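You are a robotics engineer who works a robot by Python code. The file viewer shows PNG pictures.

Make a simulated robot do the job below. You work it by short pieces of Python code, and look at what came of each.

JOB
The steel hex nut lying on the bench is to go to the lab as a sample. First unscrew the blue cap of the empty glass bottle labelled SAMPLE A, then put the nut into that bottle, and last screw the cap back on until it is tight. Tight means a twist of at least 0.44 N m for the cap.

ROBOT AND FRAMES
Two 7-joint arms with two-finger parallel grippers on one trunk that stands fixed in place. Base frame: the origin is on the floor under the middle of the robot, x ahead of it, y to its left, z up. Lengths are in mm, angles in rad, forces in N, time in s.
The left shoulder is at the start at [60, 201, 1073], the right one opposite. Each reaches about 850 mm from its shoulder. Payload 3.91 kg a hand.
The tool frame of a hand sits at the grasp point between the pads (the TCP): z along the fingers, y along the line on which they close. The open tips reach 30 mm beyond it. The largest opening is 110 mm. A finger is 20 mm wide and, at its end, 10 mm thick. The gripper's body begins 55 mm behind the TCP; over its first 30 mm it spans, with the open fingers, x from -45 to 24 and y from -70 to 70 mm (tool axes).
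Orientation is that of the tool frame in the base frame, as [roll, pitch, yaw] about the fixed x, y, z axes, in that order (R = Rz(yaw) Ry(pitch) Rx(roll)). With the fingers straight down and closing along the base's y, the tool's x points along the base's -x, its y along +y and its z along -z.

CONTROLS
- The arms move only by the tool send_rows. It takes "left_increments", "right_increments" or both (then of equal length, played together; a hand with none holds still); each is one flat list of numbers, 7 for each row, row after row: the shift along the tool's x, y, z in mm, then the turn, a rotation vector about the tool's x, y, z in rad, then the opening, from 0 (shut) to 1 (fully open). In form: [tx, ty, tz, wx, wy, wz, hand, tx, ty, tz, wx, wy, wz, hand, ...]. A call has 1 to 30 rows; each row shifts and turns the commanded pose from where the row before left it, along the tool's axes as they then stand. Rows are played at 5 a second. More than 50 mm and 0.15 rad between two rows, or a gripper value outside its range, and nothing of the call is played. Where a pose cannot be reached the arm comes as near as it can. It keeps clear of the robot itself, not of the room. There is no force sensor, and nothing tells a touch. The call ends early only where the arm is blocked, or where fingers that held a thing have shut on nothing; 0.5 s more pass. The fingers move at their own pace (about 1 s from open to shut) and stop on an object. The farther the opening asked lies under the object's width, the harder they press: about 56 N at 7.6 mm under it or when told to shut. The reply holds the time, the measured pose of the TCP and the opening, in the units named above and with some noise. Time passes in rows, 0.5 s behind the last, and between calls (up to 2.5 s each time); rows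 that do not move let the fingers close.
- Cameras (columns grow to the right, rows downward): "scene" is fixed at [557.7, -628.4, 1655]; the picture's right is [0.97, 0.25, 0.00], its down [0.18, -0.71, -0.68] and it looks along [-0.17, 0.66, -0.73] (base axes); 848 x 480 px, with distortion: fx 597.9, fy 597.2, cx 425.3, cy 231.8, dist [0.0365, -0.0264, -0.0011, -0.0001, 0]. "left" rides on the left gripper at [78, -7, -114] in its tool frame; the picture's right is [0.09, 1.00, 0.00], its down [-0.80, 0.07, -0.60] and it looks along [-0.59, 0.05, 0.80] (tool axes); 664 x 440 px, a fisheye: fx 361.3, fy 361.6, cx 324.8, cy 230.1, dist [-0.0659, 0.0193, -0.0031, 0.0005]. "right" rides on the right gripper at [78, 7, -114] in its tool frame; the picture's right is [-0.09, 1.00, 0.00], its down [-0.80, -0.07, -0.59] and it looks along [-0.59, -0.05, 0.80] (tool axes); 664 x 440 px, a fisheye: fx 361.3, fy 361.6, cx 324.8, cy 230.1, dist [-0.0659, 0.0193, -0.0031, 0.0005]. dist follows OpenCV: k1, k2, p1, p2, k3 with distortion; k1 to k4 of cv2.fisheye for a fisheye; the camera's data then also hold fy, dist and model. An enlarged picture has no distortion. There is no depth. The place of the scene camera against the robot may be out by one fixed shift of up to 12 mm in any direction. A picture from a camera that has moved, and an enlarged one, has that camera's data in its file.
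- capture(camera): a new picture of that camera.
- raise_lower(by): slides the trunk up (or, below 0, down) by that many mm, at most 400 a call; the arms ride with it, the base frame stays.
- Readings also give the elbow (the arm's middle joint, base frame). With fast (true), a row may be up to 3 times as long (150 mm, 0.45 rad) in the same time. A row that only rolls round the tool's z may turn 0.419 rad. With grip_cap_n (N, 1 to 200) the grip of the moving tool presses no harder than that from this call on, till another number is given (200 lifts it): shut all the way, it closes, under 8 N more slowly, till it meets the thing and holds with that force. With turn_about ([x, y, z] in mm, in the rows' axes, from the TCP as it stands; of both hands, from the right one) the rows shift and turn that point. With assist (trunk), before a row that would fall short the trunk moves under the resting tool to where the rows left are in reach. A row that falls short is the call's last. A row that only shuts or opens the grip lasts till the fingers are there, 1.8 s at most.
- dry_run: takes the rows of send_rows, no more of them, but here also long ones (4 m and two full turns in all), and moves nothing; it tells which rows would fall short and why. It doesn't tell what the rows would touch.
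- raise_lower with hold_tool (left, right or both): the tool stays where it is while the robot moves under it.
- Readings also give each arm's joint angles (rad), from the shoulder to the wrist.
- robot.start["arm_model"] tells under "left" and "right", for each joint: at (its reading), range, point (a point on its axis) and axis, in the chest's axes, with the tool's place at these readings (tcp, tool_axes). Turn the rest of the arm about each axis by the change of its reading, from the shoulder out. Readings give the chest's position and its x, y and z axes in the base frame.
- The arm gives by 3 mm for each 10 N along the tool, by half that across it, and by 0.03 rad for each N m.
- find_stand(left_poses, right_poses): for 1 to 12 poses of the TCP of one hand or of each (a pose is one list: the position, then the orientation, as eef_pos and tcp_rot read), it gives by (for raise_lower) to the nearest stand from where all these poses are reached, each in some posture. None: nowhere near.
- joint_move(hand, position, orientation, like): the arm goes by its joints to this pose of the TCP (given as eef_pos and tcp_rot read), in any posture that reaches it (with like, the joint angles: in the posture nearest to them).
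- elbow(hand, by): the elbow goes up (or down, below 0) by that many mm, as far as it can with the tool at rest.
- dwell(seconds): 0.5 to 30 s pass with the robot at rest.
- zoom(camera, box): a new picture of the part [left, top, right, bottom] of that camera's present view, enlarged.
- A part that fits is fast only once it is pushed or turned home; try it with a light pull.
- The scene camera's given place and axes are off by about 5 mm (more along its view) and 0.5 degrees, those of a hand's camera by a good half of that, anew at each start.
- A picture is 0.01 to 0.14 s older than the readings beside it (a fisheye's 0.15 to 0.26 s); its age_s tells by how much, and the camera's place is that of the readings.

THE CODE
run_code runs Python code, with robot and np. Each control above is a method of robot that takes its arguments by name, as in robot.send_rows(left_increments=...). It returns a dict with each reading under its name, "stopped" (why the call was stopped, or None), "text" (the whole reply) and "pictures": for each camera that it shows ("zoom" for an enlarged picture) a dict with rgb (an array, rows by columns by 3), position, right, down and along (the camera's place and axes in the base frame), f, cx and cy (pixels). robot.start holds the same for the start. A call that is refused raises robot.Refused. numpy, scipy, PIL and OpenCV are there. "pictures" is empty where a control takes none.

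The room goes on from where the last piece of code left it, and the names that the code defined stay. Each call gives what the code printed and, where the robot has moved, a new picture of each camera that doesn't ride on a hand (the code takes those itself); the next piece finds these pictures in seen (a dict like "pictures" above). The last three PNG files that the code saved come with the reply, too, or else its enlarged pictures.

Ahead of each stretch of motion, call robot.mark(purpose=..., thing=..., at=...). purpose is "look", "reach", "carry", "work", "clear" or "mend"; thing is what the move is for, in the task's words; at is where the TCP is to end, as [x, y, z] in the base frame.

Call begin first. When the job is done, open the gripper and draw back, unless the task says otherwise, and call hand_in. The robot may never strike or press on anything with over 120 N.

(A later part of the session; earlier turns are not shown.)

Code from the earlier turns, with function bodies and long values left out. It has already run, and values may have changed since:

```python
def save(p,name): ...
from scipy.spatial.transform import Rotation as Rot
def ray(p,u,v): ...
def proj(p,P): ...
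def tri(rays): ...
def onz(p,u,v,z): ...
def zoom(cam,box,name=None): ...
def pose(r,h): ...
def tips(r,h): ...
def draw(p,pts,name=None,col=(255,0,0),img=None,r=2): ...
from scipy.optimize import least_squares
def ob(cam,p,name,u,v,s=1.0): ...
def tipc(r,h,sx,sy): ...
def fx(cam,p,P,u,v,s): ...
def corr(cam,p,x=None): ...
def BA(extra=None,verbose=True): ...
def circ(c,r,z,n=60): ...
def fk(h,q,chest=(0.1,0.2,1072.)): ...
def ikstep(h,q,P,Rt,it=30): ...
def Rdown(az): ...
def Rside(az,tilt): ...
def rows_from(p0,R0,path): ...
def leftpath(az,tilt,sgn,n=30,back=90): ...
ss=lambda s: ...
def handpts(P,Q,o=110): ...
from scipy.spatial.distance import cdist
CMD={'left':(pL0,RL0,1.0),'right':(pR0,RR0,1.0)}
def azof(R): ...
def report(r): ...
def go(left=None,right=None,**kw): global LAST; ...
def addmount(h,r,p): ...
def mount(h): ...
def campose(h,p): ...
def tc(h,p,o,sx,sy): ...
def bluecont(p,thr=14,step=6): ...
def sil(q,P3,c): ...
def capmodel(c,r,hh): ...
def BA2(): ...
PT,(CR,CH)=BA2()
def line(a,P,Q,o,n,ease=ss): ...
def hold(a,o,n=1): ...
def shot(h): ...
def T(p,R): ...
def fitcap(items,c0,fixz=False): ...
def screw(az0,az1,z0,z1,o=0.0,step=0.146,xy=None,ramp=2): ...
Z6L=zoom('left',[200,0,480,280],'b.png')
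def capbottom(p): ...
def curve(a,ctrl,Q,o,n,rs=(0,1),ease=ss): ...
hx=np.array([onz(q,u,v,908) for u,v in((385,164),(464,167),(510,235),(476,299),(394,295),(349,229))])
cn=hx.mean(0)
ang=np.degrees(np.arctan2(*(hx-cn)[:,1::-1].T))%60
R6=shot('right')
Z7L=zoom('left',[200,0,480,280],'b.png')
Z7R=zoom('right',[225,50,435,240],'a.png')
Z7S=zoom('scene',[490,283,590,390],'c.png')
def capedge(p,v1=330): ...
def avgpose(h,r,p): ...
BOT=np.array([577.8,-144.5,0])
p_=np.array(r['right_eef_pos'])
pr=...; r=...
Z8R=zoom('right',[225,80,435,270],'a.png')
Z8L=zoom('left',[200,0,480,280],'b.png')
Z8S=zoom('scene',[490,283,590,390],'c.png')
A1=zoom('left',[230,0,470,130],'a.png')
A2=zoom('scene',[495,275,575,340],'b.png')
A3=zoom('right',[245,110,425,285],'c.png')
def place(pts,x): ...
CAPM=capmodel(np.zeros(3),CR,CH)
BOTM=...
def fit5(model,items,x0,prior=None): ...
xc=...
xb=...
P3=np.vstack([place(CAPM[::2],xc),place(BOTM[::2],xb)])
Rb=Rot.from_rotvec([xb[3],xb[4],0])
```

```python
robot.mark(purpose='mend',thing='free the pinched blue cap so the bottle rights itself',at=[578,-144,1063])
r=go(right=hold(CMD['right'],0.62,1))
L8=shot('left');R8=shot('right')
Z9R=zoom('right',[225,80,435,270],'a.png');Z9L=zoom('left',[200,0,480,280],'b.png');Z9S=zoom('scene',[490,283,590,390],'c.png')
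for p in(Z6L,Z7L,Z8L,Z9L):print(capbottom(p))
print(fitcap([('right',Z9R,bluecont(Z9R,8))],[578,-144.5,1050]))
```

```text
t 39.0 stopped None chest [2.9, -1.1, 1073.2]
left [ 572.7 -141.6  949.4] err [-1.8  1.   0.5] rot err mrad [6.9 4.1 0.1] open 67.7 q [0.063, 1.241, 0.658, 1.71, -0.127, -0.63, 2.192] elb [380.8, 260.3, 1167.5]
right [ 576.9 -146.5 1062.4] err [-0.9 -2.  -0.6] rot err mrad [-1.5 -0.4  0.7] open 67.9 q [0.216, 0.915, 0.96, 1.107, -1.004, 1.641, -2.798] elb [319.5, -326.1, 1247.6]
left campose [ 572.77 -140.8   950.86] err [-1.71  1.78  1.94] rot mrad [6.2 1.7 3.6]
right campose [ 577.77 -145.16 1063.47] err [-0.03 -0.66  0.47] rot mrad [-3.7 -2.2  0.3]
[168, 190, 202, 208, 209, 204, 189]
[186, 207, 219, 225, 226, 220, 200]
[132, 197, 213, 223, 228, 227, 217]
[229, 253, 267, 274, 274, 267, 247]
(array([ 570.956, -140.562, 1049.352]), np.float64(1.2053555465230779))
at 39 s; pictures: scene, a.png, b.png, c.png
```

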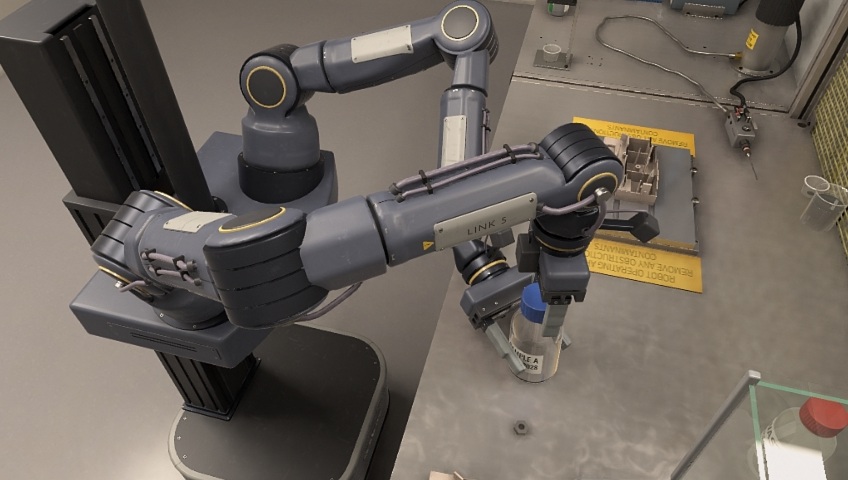

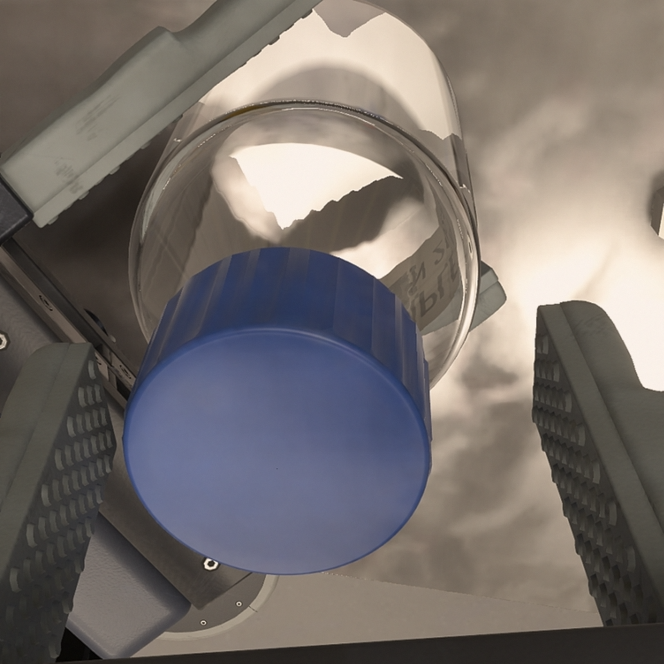

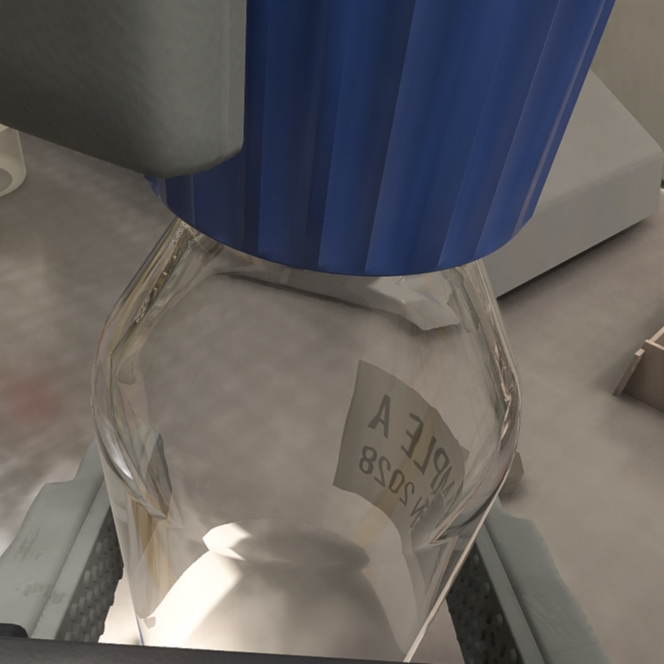

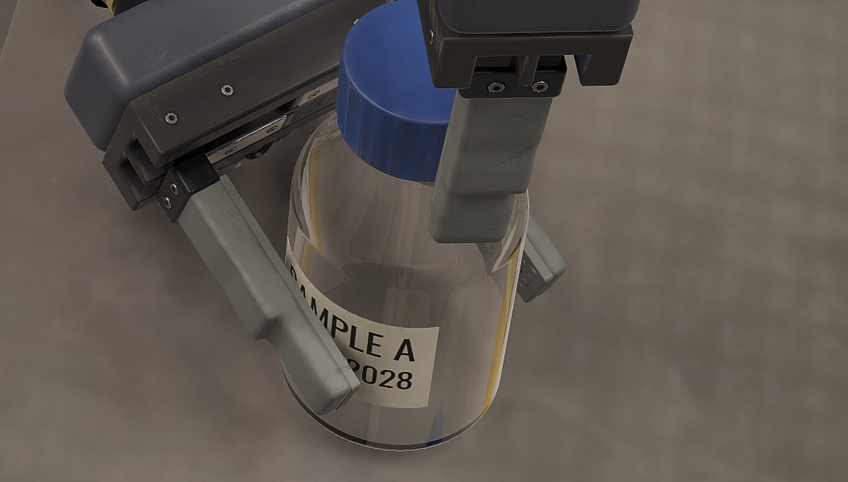

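```python
robot.mark(purpose='mend',thing='let the bottle stand flat again and hold it',at=[574,-141,949])
r=go(left=hold(CMD['left'],0.69,2)+hold(CMD['left'],0.0,1))
L9=shot('left');R9=shot('right')
Z10R=zoom('right',[225,80,435,270],'a.png');Z10L=zoom('left',[200,0,480,280],'b.png');Z10S=zoom('scene',[490,283,590,390],'c.png')
for p in(Z7L,Z10L):print(capbottom(p))
print(fitcap([('right',Z10R,bluecont(Z10R,8))],[578,-144.5,1047]))
```

```text
t 40.5 stopped None chest [3.2, -1.1, 1073.3]
left [ 573.4 -140.3  948. ] err [-1.1  2.3 -0.9] rot err mrad [ 5.5 -1.6  5.7] open 67.8 q [0.066, 1.246, 0.66, 1.709, -0.134, -0.635, 2.189] elb [382.1, 256.8, 1166.2]
right [ 577.3 -146.1 1062.3] err [-0.5 -1.6 -0.7] rot err mrad [-1.5 -0.4 -1.3] open 67.9 q [0.215, 0.915, 0.958, 1.107, -1.004, 1.642, -2.796] elb [322.2, -328.4, 1246.9]
left campose [ 574.49 -141.72  950.2 ] err [0.01 0.86 1.28] rot mrad [ 3.5 -2.9  5.1]
right campose [ 578.11 -144.8  1063.28] err [ 0.31 -0.3   0.28] rot mrad [-4.1 -1.4 -1.1]
[186, 207, 219, 225, 226, 220, 200]
[185, 204, 215, 220, 220, 213, 187]
(array([ 579.566, -145.988, 1047.511]), np.float64(0.579016834557379))
at 40 s; pictures: scene, a.png, b.png, c.png
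```

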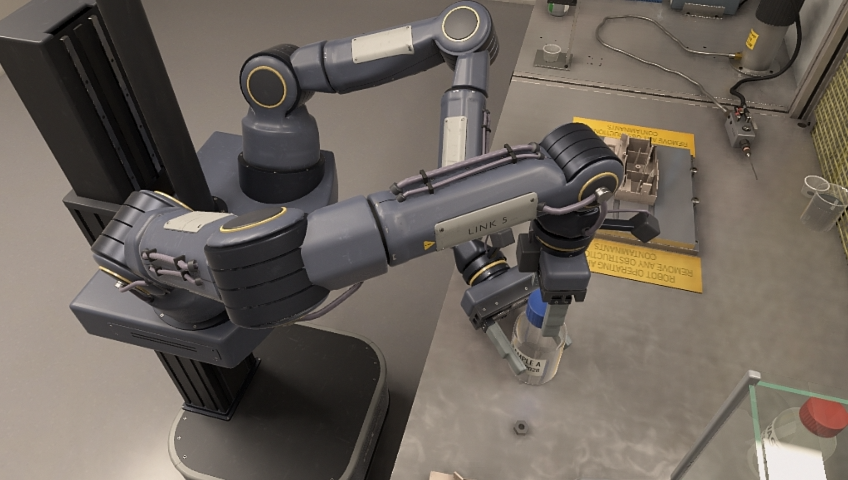

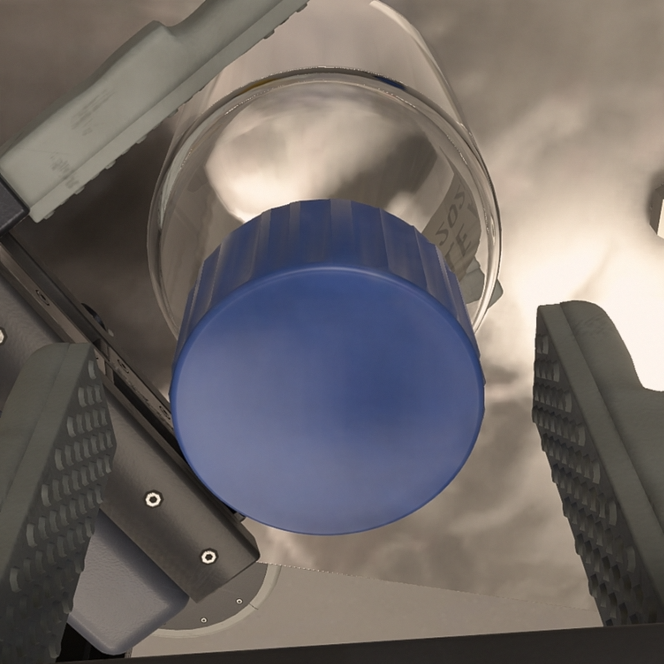

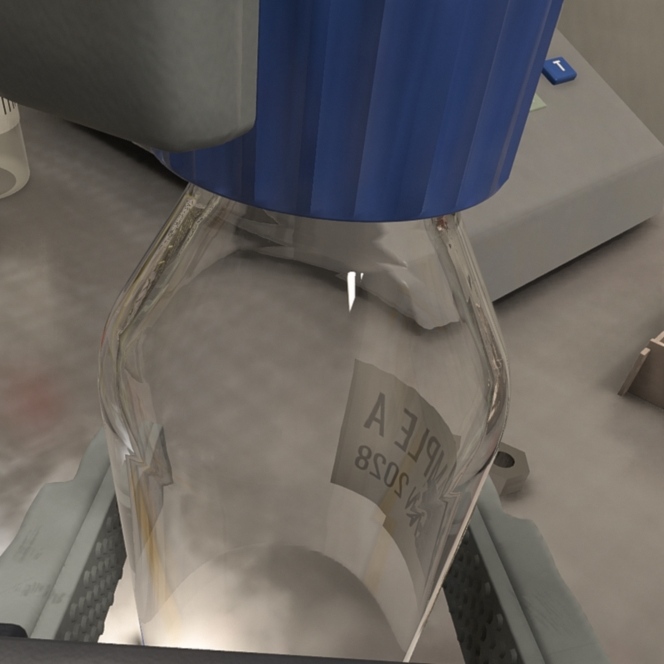

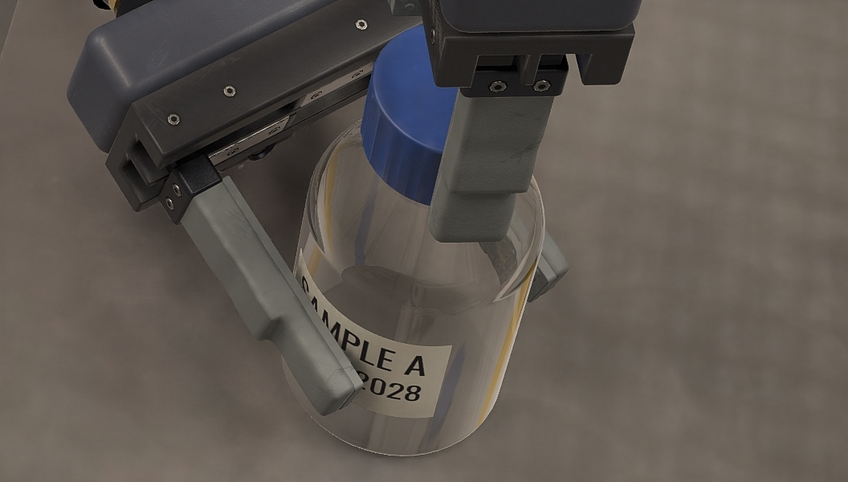

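```python
P=CMD['right'][0]+[1.4,-1.2,-8.2];Q=CMD['right'][1]
robot.mark(purpose='mend',thing='grip the loose blue cap centred',at=[float(x) for x in P.round()])
pr=line(CMD['right'],P,Q,0.62,3);pr+=hold(pr[-1],0.0,1)
pr+=[(P+[0,0,dz],Q,0.0) for dz in (1,2.5,4,5.5,7)]
r=go(right=pr)
L10=shot('left');R10=shot('right')
Z11R=zoom('right',[225,80,435,270],'a.png');Z11L=zoom('left',[200,0,480,280],'b.png');Z11S=zoom('scene',[490,283,590,390],'c.png')
for p in(Z10L,Z11L):print(capbottom(p))
def inhand(p,z):
    t,R=campose('right',p);c,e=fitcap([('right',p,bluecont(p,8))],t-[0,0,z]);print('cap',c,e,'in tool',R.T@(c-t));return c,R.T@(c-t)
inhand(Z11R,8);
```

```text
t 43.3 stopped None chest [3.1, -1.0, 1073.3]
left [ 573.3 -140.   948. ] err [-1.2  2.6 -0.9] rot err mrad [ 5.9 -0.6  3.8] open 67.8 q [0.066, 1.246, 0.66, 1.71, -0.136, -0.635, 2.19] elb [382.1, 256.8, 1166.2]
right [ 579.7 -145.6 1061.2] err [ 0.5  0.1 -0.6] rot err mrad [-2.6  3.4 -1.2] open 45.8 q [0.22, 0.929, 0.979, 1.093, -1.021, 1.656, -2.798] elb [323.3, -325.9, 1244.9]
left campose [ 574.3  -141.34  950.06] err [-0.18  1.24  1.14] rot mrad [ 3.7 -2.6  5. ]
right campose [ 579.46 -144.82 1061.59] err [ 0.26  0.88 -0.21] rot mrad [-2.1  2.   0.1]
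[185, 204, 215, 220, 220, 213, 187]
[None, None, 135, 142, 144, 142, 132]
cap [ 578.611 -144.96  1054.611] 0.5598037432383762 in tool [-0.839 -0.11   6.979]
at 43 s; pictures: scene, a.png, b.png, c.png
```

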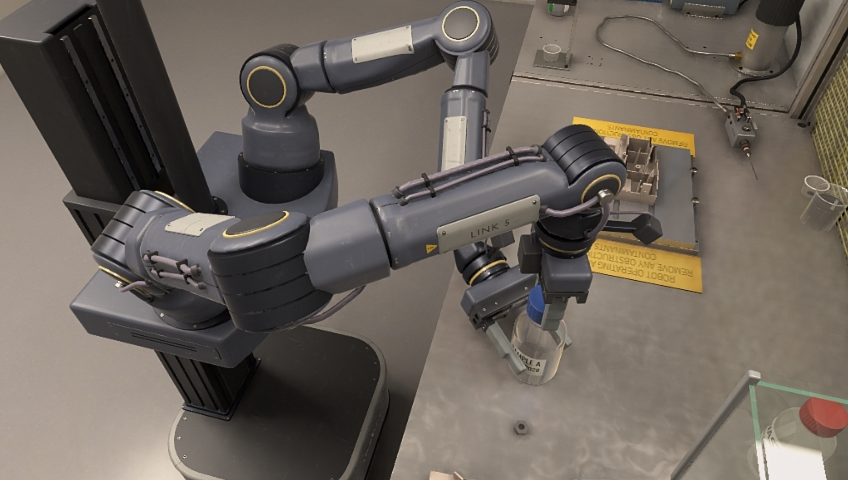

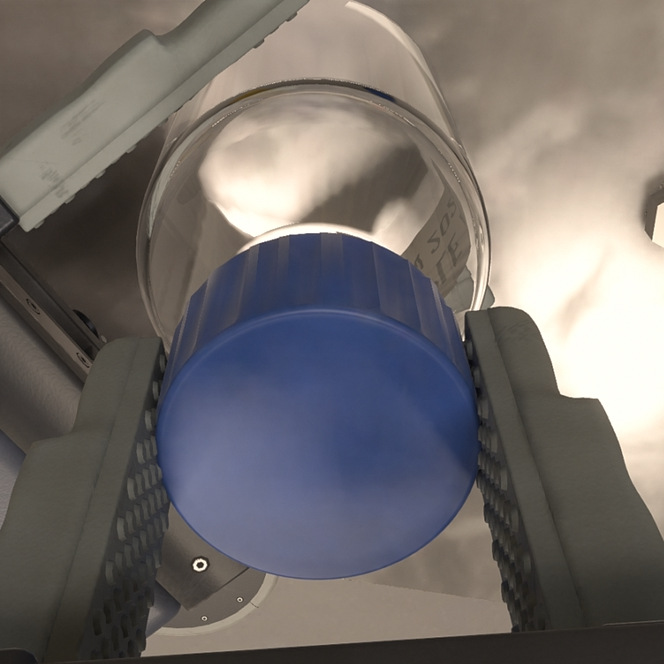

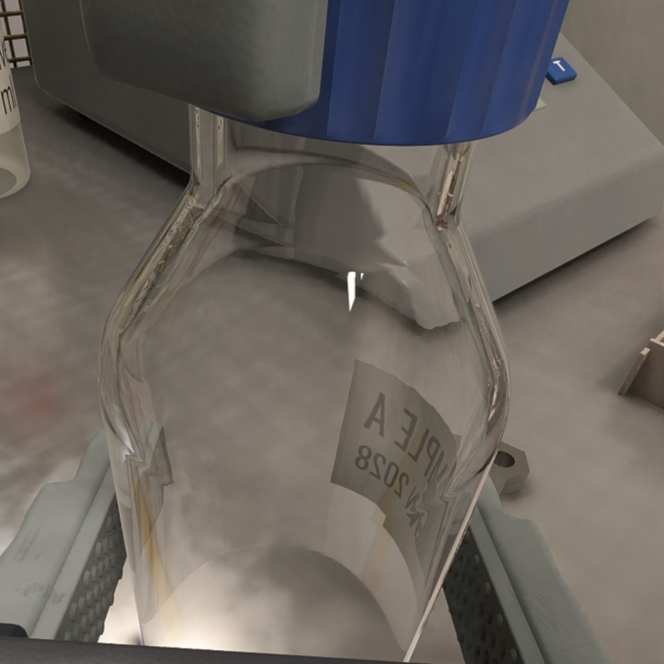

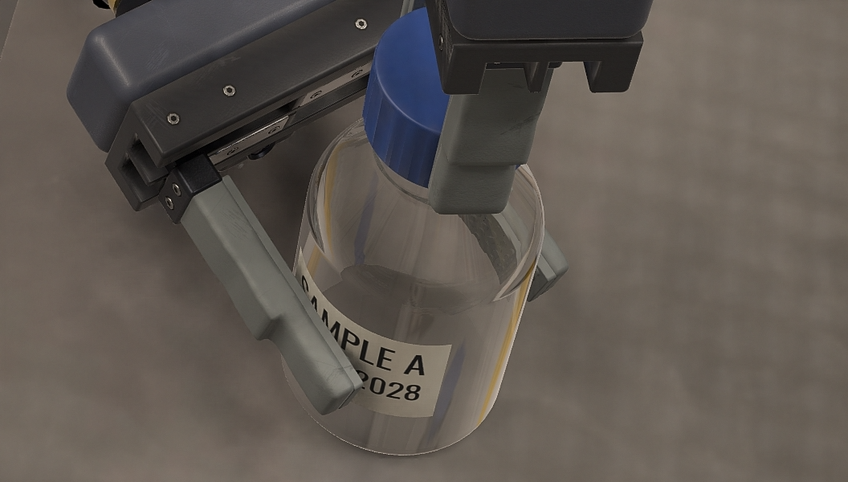

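```python
P,Q,_=CMD['right'];CAPREST=(P-[0,0,7],Q)
robot.mark(purpose='carry',thing='the blue cap, off the bottle and onto the bench',at=[497,-266,932])
r=go(right=[(P+[0.6,0.4,dz],Q,0.0) for dz in (1.5,3.5,5.5,7.5,10,13,16)])
L11=shot('left');R11=shot('right')
Z12R=zoom('right',[225,80,435,270],'a.png');Z12L=zoom('left',[200,0,480,280],'b.png');Z12S=zoom('scene',[490,273,590,380],'c.png')
inhand(Z12R,8);
```

```text
t 45.2 stopped None chest [3.1, -1.0, 1073.3]
left [ 573.3 -140.   948. ] err [-1.2  2.6 -0.9] rot err mrad [ 5.9 -0.6  4.8] open 67.8 q [0.066, 1.246, 0.66, 1.71, -0.134, -0.635, 2.19] elb [377.2, 258.3, 1168.7]
right [ 579.5 -146.3 1075.7] err [-0.3 -1.  -2.1] rot err mrad [-2.6  3.4 -1.2] open 45.8 q [0.204, 0.915, 0.981, 1.061, -1.011, 1.688, -2.812] elb [323.6, -324.1, 1247.1]
left campose [ 574.26 -141.25  949.95] err [-0.22  1.33  1.03] rot mrad [ 3.8 -2.4  5.2]
right campose [ 580.79 -146.05 1076.99] err [ 0.99 -0.75 -0.81] rot mrad [-2.5  1.7 -2.8]
cap [ 580.071 -146.126 1070.136] 0.6328862867978842 in tool [-0.701 -0.133  6.854]
at 45 s; pictures: scene, a.png, b.png, c.png
```

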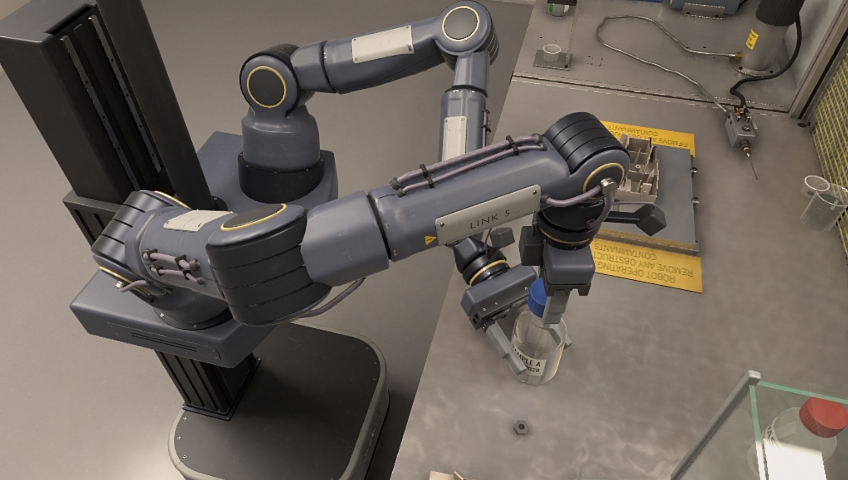

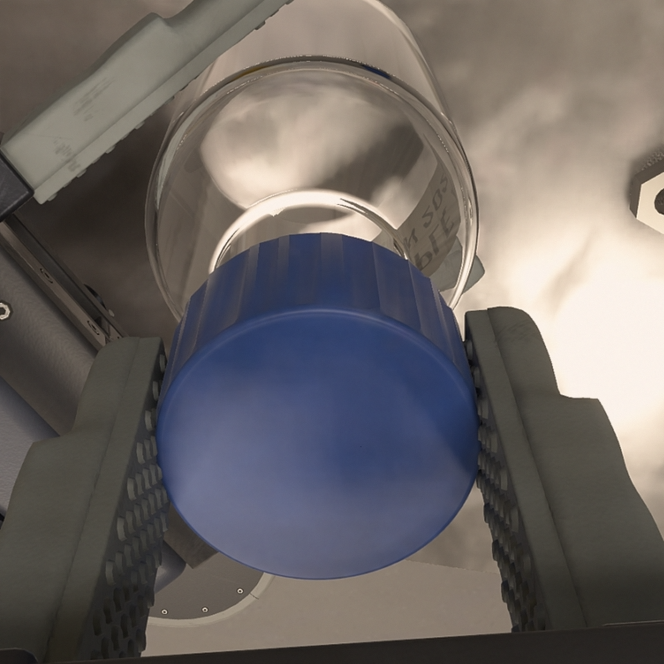

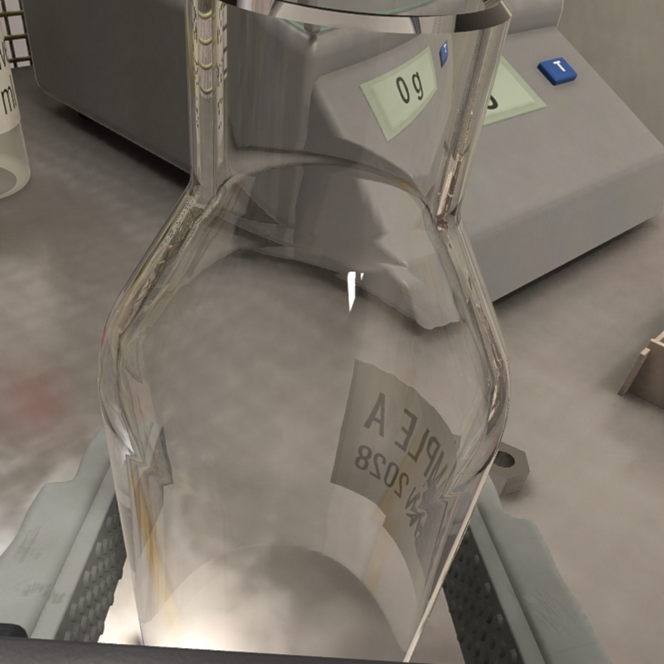

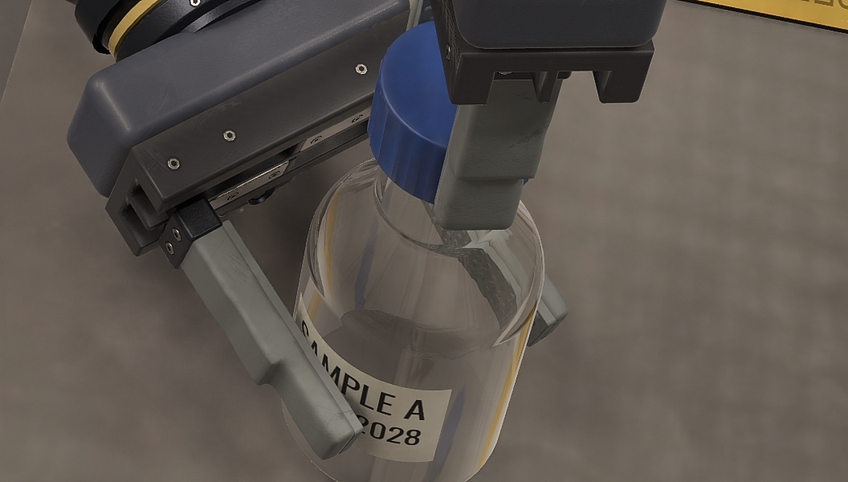

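```python
CAPOFF=CMD['right'];AZN=300+ang.mean();SPOT=np.array([505,-268,0.])
P=CMD['right'][0]
pr=curve(CMD['right'],[P+[-4,-15,14],[535,-250,1080],SPOT+[0,0,1020],SPOT+[0,0,932.3]],Rdown(AZN),0.0,17,rs=(0,0.85))
HLp=handpts(*CMD['left'][:2],70)
dm=[cdist(HLp,handpts(P,Q,47)).min().round() for P,Q,o in pr];print(np.array(dm));print(np.array([p[0] for p in pr]).round())
d=robot.dry_run(right_increments=rows_from(*CMD['right'][:2],pr));print(d['text'])
robot.mark(purpose='carry',thing='the blue cap, onto the bench',at=[505,-268,932])
if min(dm)>25 and 'every row' in d['text']: r=go(right=pr)
R12=shot('right');save(R12,'a.png')
Z13R=zoom('right',[225,80,435,270]);inhand(Z13R,8)
Z13S=zoom('scene',[400,290,600,480],'b.png');M1=zoom('scene',[505,285,580,340],'c.png')
```

```text
[36. 41. 50. 53. 59. 70. 77. 77. 73. 64. 55. 49. 46. 47. 39. 32. 30.]
[[ 579. -147. 1079.]
 [ 577. -153. 1083.]
 [ 573. -164. 1086.]
 [ 567. -178. 1088.]
 [ 560. -195. 1087.]
 [ 552. -213. 1085.]
 [ 542. -232. 1079.]
 [ 531. -248. 1068.]
 [ 520. -259. 1050.]
 [ 513. -263. 1029.]
 [ 509. -266. 1008.]
 [ 507. -267.  987.]
 [ 506. -268.  969.]
 [ 505. -268.  954.]
 [ 505. -268.  942.]
 [ 505. -268.  935.]
 [ 505. -268.  932.]]
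every row is in reach
t 48.8 stopped None chest [2.8, -1.4, 1073.4]
left [ 573.3 -140.   948. ] err [-1.2  2.6 -0.9] rot err mrad [ 5.9 -0.6  4.8] open 67.8 q [0.068, 1.248, 0.66, 1.709, -0.136, -0.635, 2.19] elb [377.2, 258.3, 1168.7]
right [ 506.  -268.3  933.4] err [ 1.  -0.3  1.1] rot err mrad [ 1.  -4.   0.8] open 45.8 q [0.616, 0.764, 0.798, 1.604, -0.967, 1.185, -1.798] elb [250.9, -412.1, 1256.3]
right campose [ 506.93 -268.09  933.38] err [ 1.93 -0.09  1.08] rot mrad [ 1.1 -4.3 -0.6]
cap [ 506.85  -267.584  926.65 ] 1.0020373634799853 in tool [-0.44  -0.257  6.727]
at 49 s; pictures: scene, a.png, b.png, c.png
```

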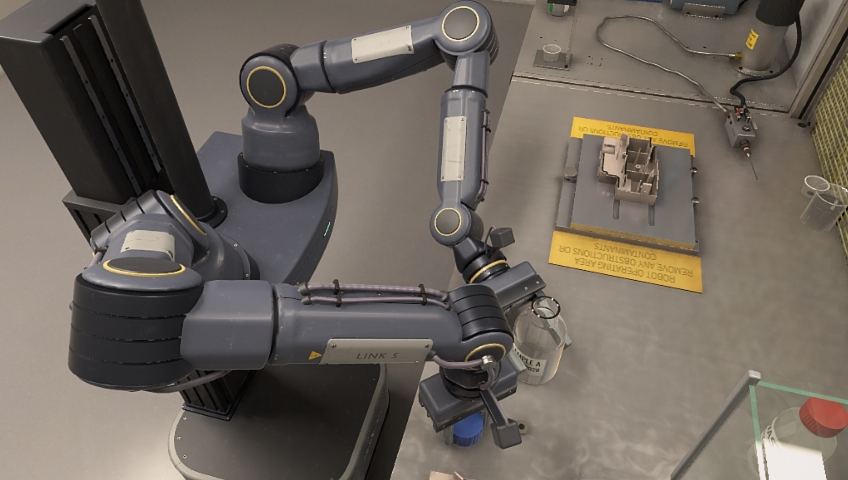

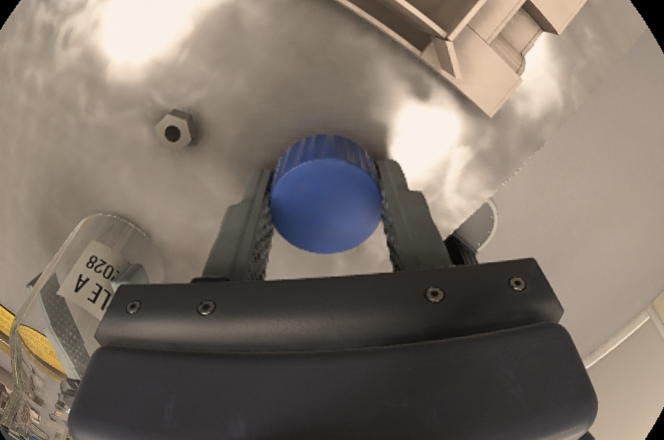

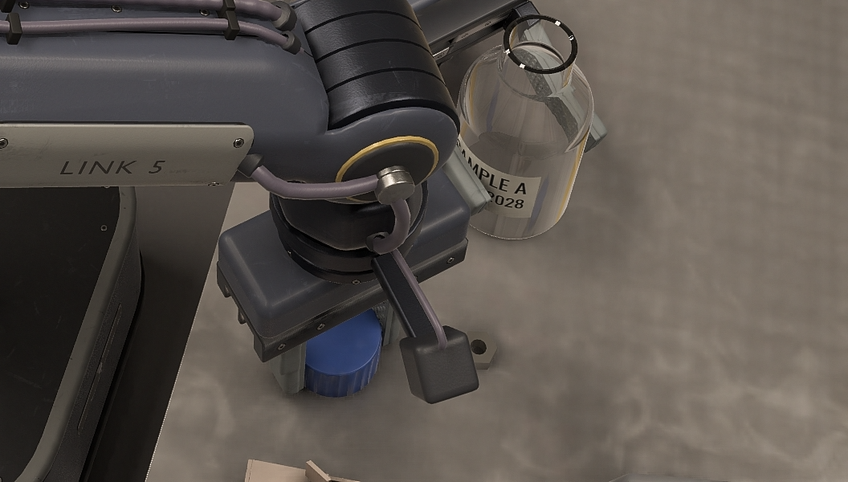

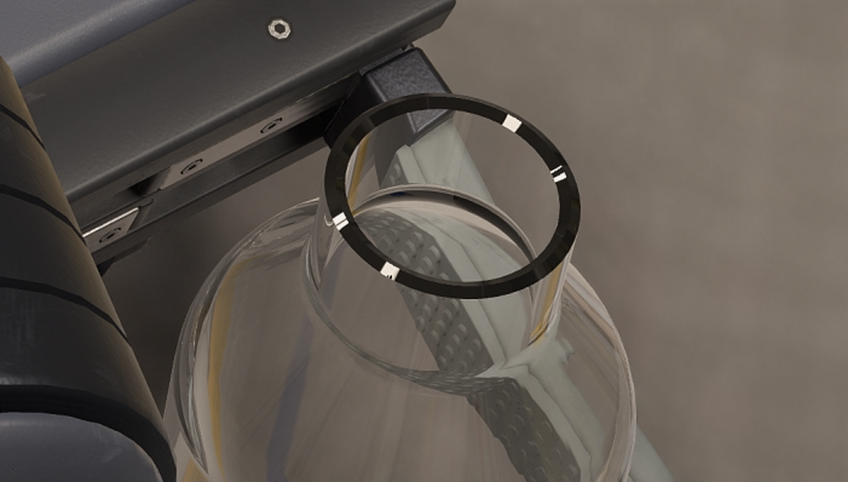

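```python
N2=zoom('right',[135,90,215,170]);q=corr('right',N2)
draw(q,np.vstack([hx,hx-[0,0,8],[cn]]),'a.png',r=1.5);print(proj(q,cn))
qs=corr('scene',M1)
for z in (1036,1038,1040):
    for nm,px in(('outer',[(325,182),(581,212),(435,93),(472,299),(360,112),(548,274),(540,126),(365,260)]),('inner',[(345,185),(560,210),(437,109),(468,281)])):
        W=np.array([onz(qs,u,v,z) for u,v in px])[:,:2]
        s=least_squares(lambda x:np.linalg.norm(W-x[:2],axis=1)-x[2],[579,-145,20]);print(z,nm,s.x)
```

```text
[[346.063 376.464]]
1036 outer [ 579.893 -146.176   18.629]
1036 inner [ 579.823 -146.342   15.503]
1038 outer [ 579.796 -147.713   18.569]
1038 inner [ 579.727 -147.878   15.454]
1040 outer [ 579.699 -149.25    18.509]
1040 inner [ 579.63  -149.415   15.404]
at 49 s; pictures: a.png
```

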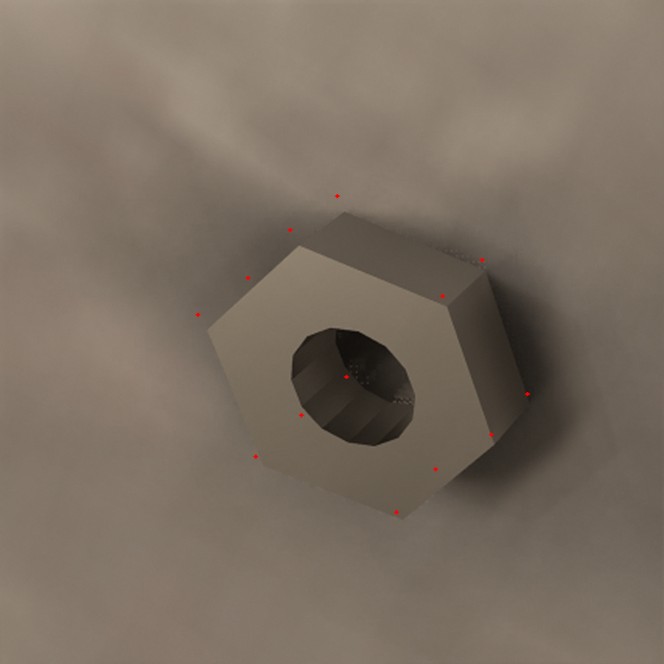

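```python
NUT=np.array([578.7,-249.4,0]);Qn=Rdown(AZN)
P=SPOT+[0,0,931.5]
robot.mark(purpose='clear',thing='let go of the blue cap on the bench',at=[505,-268,932])
r=go(right=[(P,Qn,0.0),(P,Qn,0.56)]);CAPSET=CMD['right']
Z14R=zoom('right',[225,80,435,270]);cb,_=inhand(Z14R,8)
pr=curve(CMD['right'],[SPOT+[0,0,955],SPOT+[6,2,972],NUT+[-6,-2,972],NUT+[0,0,955],NUT+[0,0,932]],Qn,lambda s:0.56 if s<0.42 else 0.33,13)
def fingerpts(P,Q,o):
    return np.array([[x,sy*(o/2+t),z] for sy in(-1,1) for x in(-10,0,10) for z in(30,20,10) for t in(0,5,10 if z>15 else 16)])@Q.T+P
def capclear(P,Q,o):
    f=fingerpts(P,Q,o);return np.maximum(np.linalg.norm(f[:,:2]-cb[:2],axis=1)-23.6,f[:,2]-925.5).min()
cl=[round(capclear(P,Q,o*110),1) for P,Q,o in pr];print(cl,[cdist(HLp,handpts(P,Q,47)).min().round() for P,Q,o in pr])
d=robot.dry_run(right_increments=rows_from(*CMD['right'][:2],pr));print(d['text'])
robot.mark(purpose='reach',thing='the steel hex nut',at=[579,-249,932])
if min(cl)>5 and 'every row' in d['text']: r=go(right=pr)
R13=shot('right');save(R13,'a.png');N3=zoom('right',[260,110,390,220]);
draw(corr('right',N3),np.vstack([hx,hx-[0,0,8],[cn]]),'b.png',r=1.2);zoom('scene',[440,330,620,470],'c.png');
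```

```text
t 50.1 stopped None chest [2.8, -1.4, 1073.3]
left [ 573.3 -140.   948. ] err [-1.2  2.6 -0.9] rot err mrad [ 5.9 -0.6  4.8] open 67.8 q [0.068, 1.246, 0.66, 1.709, -0.136, -0.635, 2.19] elb [377.2, 258.3, 1168.7]
right [ 506.2 -269.6  931.3] err [ 1.2 -1.6 -0.2] rot err mrad [ 2.4 -2.6  0.8] open 61.7 q [0.614, 0.77, 0.794, 1.602, -0.969, 1.183, -1.796] elb [251.7, -410.4, 1255.2]
cap [ 505.652 -267.183  926.684] 0.803665976350004 in tool [-0.761  0.337  4.73 ]
[np.float64(6.2), np.float64(6.3), np.float64(6.8), np.float64(7.1), np.float64(14.6), np.float64(16.3), np.float64(16.4), np.float64(14.7), np.float64(19.5), np.float64(16.9), np.float64(17.5), np.float64(17.6), np.float64(17.6)] [np.float64(31.0), np.float64(37.0), np.float64(46.0), np.float64(45.0), np.float64(40.0), np.float64(31.0), np.float64(28.0), np.float64(33.0), np.float64(37.0), np.float64(39.0), np.float64(38.0), np.float64(38.0), np.float64(36.0)]
every row is in reach
t 53.1 stopped None chest [3.0, -1.3, 1073.1]
left [ 573.3 -140.   948. ] err [-1.2  2.6 -0.9] rot err mrad [ 4.6 -2.1  6.8] open 67.8 q [0.068, 1.246, 0.66, 1.71, -0.134, -0.637, 2.19] elb [377.2, 258.3, 1168.7]
right [ 577.5 -249.6  931.2] err [-1.2 -0.2 -0.8] rot err mrad [ 3.9 -1.3 -3.2] open 36.8 q [0.459, 0.937, 0.763, 1.285, -0.99, 1.302, -1.857] elb [304.6, -383.3, 1219.6]
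right campose [ 578.32 -248.82  932.02] err [-0.38  0.58  0.02] rot mrad [ 2.9 -0.8 -2.9]
at 53 s; pictures: scene, a.png, b.png, c.png
```

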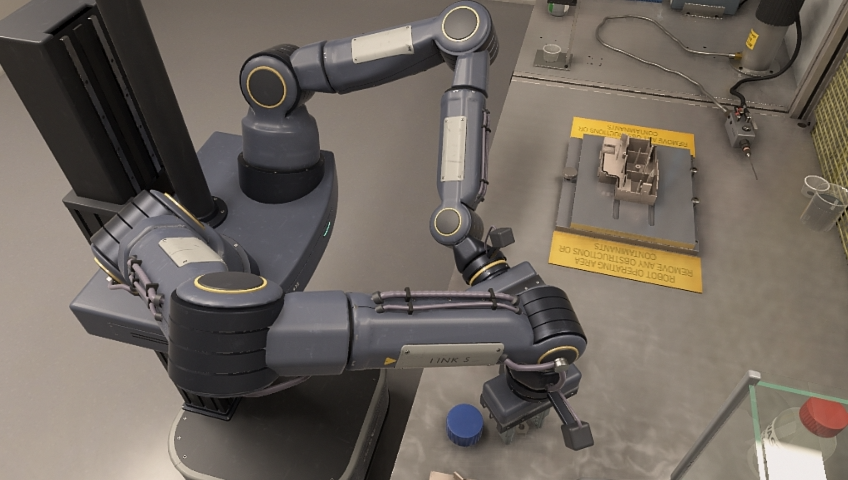

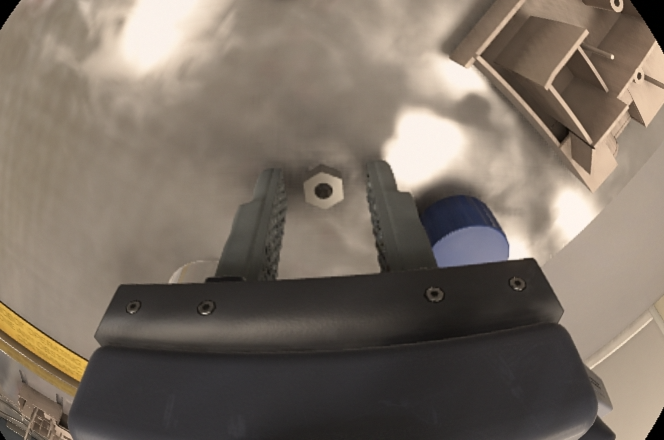

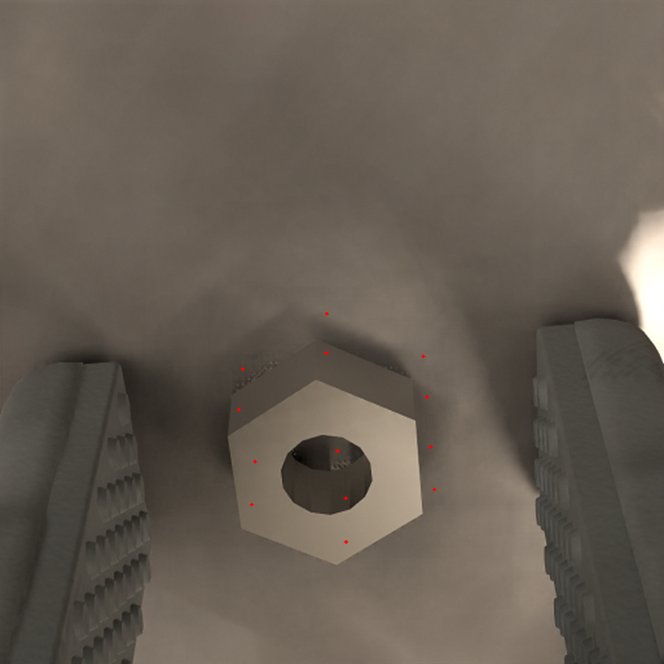

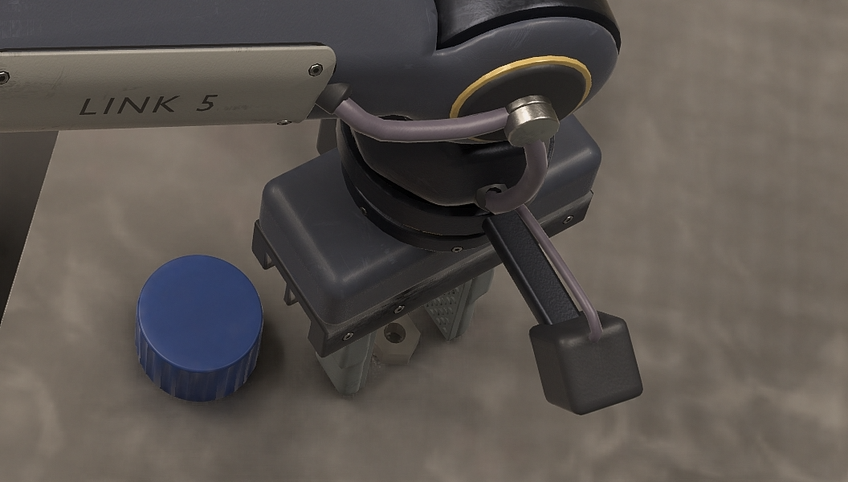

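```python
def fitnut(p,px):
    q=corr('right',p);t,R=campose('right',p);px=np.array(px,float)
    def f(x):
        a=x[3]+np.arange(6)*np.pi/3
        return (proj(q,t+(x[:3]+9.815*np.stack([np.cos(a),np.sin(a),0*a],1))@R.T)-px).ravel()
    s=least_squares(f,[0,0,23,0]);print('nut top in tool',s.x,abs(s.fun).mean());return s.x
xn=fitnut(N3,[(316,380),(415,421),(422,514),(336,565),(241,528),(228,436)])
dz=float(np.clip(24.3-xn[2],0,1.5))
P=CMD['right'][0]+Qn@np.array([xn[0],xn[1],0])+[0,0,dz]
robot.mark(purpose='reach',thing='grip the steel hex nut',at=[float(x) for x in P.round()])
r=go(right=[(P,Qn,0.33),(P,Qn,0.0)],grip_cap_n=25)
MOUTH=np.array([579.5,-145.9,0])
if 13<r['right_opening']<18.5:
    pr=curve(CMD['right'],[P+[0,0,70],P+[0,25,152],MOUTH+[0,-25,1090],MOUTH+[0,0,1078]],Qn,0.0,15)
    def botclear(P,Q,o):
        f=np.vstack([handpts(P,Q,o),[P-[0,0,33]]]);rr=np.linalg.norm(f[:,:2]-MOUTH[:2],axis=1)
        return np.maximum(rr-np.interp(f[:,2],[990,1018],[35,19]),f[:,2]-1036.5).min()
    cl=np.array([botclear(P_,Q_,17) for P_,Q_,o in pr]);print(cl.round(),np.array([cdist(HLp,handpts(P_,Q_,17)).min() for P_,Q_,o in pr]).round())
    d=robot.dry_run(right_increments=rows_from(*CMD['right'][:2],pr));print(d['text'])
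    robot.mark(purpose='carry',thing='the steel hex nut, into the bottle SAMPLE A',at=[580,-146,1068])
    if cl.min()>7 and 'every row' in d['text']: r=go(right=pr)
R14=shot('right');L14=shot('left');N4=zoom('right',[250,100,400,230],'a.png');save(L14,'b.png');N4S=zoom('scene',[490,273,590,380],'c.png')
```

```text
nut top in tool [-0.887 -1.138 23.45  -0.004] 0.12301705332066366
t 54.9 stopped None chest [3.0, -1.3, 1073.1]
left [ 573.3 -140.   948. ] err [-1.2  2.6 -0.9] rot err mrad [ 4.6 -2.1  6.8] open 67.8 q [0.068, 1.246, 0.66, 1.71, -0.136, -0.637, 2.19] elb [377.2, 258.3, 1168.7]
right [ 578.1 -248.7  930.9] err [-0.8 -0.7 -1.9] rot err mrad [ 1.1  0.2 -2.2] open 18.2 q [0.452, 0.939, 0.761, 1.278, -0.988, 1.309, -1.859] elb [307.2, -382.4, 1219.1]
[-5. -0.  6. 10. 10. 31. 46. 42. 31. 20. 19. 16. 13. 10.  8.] [ 38.  37.  37.  38.  37.  45.  61.  79.  95. 101.  91.  79.  70.  65.  63.]
every row is in reach
right campose [ 578.33 -248.1   932.47] err [-0.6  -0.12 -0.38] rot mrad [ 1.2  1.8 -1.7]
left campose [ 574.15 -141.2   949.79] err [-0.32  1.37  0.87] rot mrad [ 3.5 -2.5  5.6]
at 55 s; pictures: scene, a.png, b.png, c.png
```

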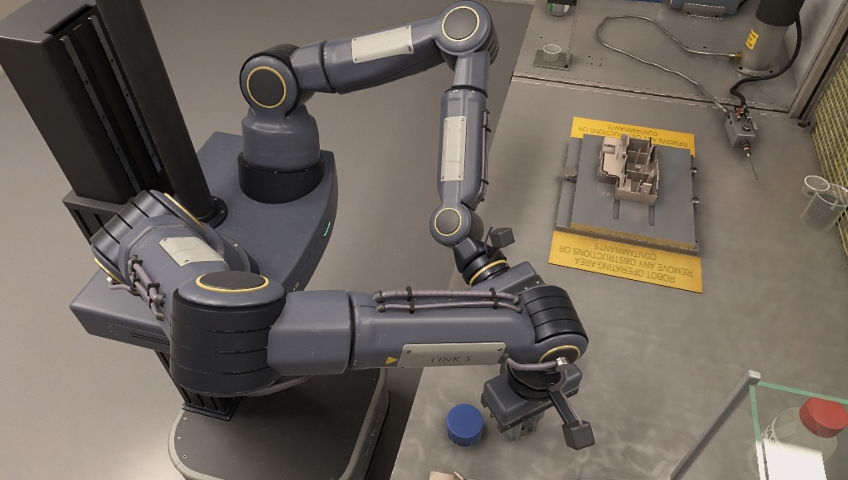

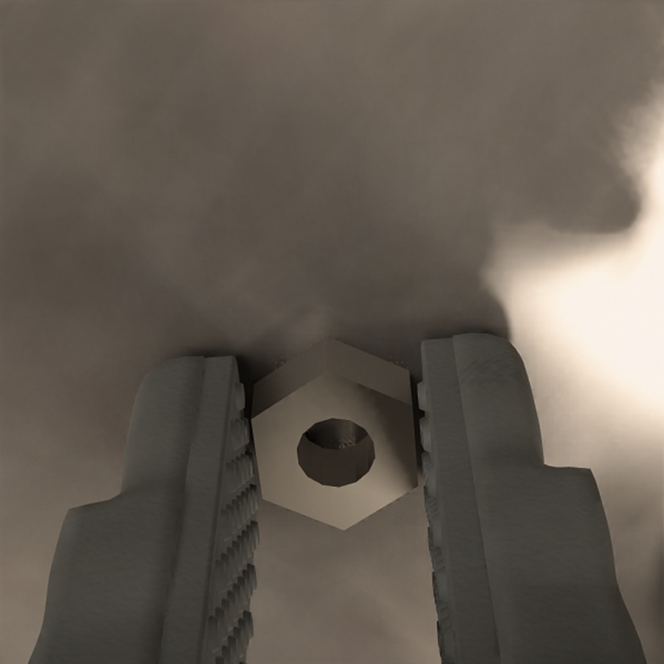

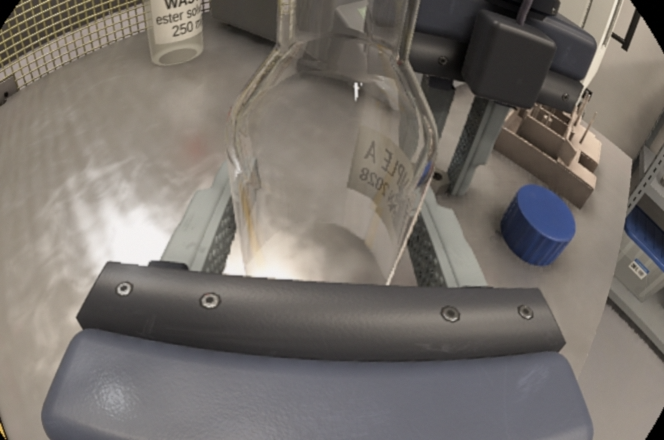

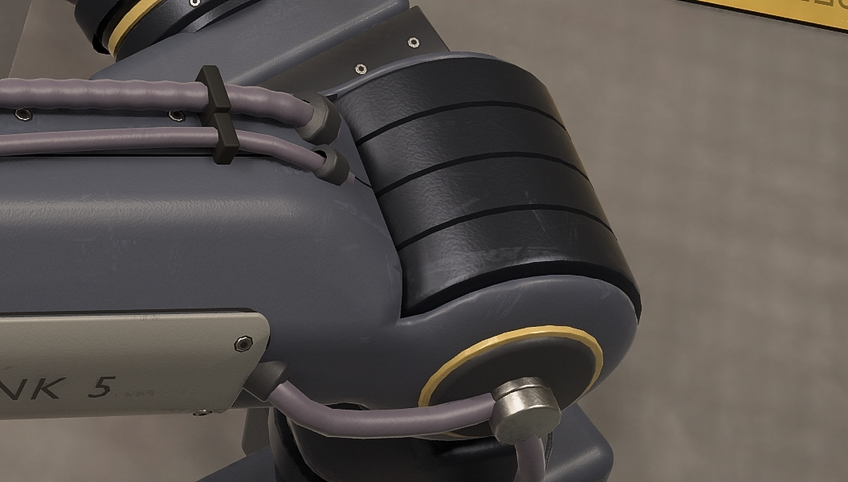

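```python
_hp=handpts
def handpts(P,Q,o=110):
    f=_hp(np.zeros(3),np.eye(3),o);m=(f[:,0]==-45)&(abs(f[:,1])>40);f[m,0]=-26
    return f@Q.T+P
cl=np.array([botclear(P_,Q_,17) for P_,Q_,o in pr]);print(cl.round())
robot.mark(purpose='carry',thing='the steel hex nut, into the bottle SAMPLE A',at=[580,-146,1068])
if cl.min()>7: r=go(right=pr)
R14=shot('right');L14=shot('left');N4=zoom('right',[250,100,400,230],'a.png');save(L14,'b.png');N4S=zoom('scene',[490,273,590,380],'c.png')
```

```text
[11. 16. 22. 25. 24. 31. 46. 42. 31. 20. 19. 16. 13. 10.  8.]
t 58.3 stopped None chest [2.4, -0.4, 1073.9]
left [ 573.3 -140.1  948. ] err [-1.2  2.5 -0.9] rot err mrad [ 4.6 -2.1  6.8] open 67.8 q [0.068, 1.25, 0.66, 1.709, -0.138, -0.637, 2.19] elb [377.2, 258.3, 1168.7]
right [ 580.2 -146.2 1077.8] err [ 0.7 -0.3 -0.2] rot err mrad [ 1.1  0.2 -2.2] open 18.2 q [0.145, 0.86, 0.815, 1.059, -0.887, 1.621, -1.754] elb [313.6, -312.7, 1266.9]
right campose [ 580.5  -146.09 1078.13] err [ 1.   -0.19  0.13] rot mrad [ 0.4  0.4 -2. ]
left campose [ 574.11 -141.18  949.73] err [-0.36  1.39  0.8 ] rot mrad [ 3.3 -2.6  5.5]
at 58 s; pictures: scene, a.png, b.png, c.png
```

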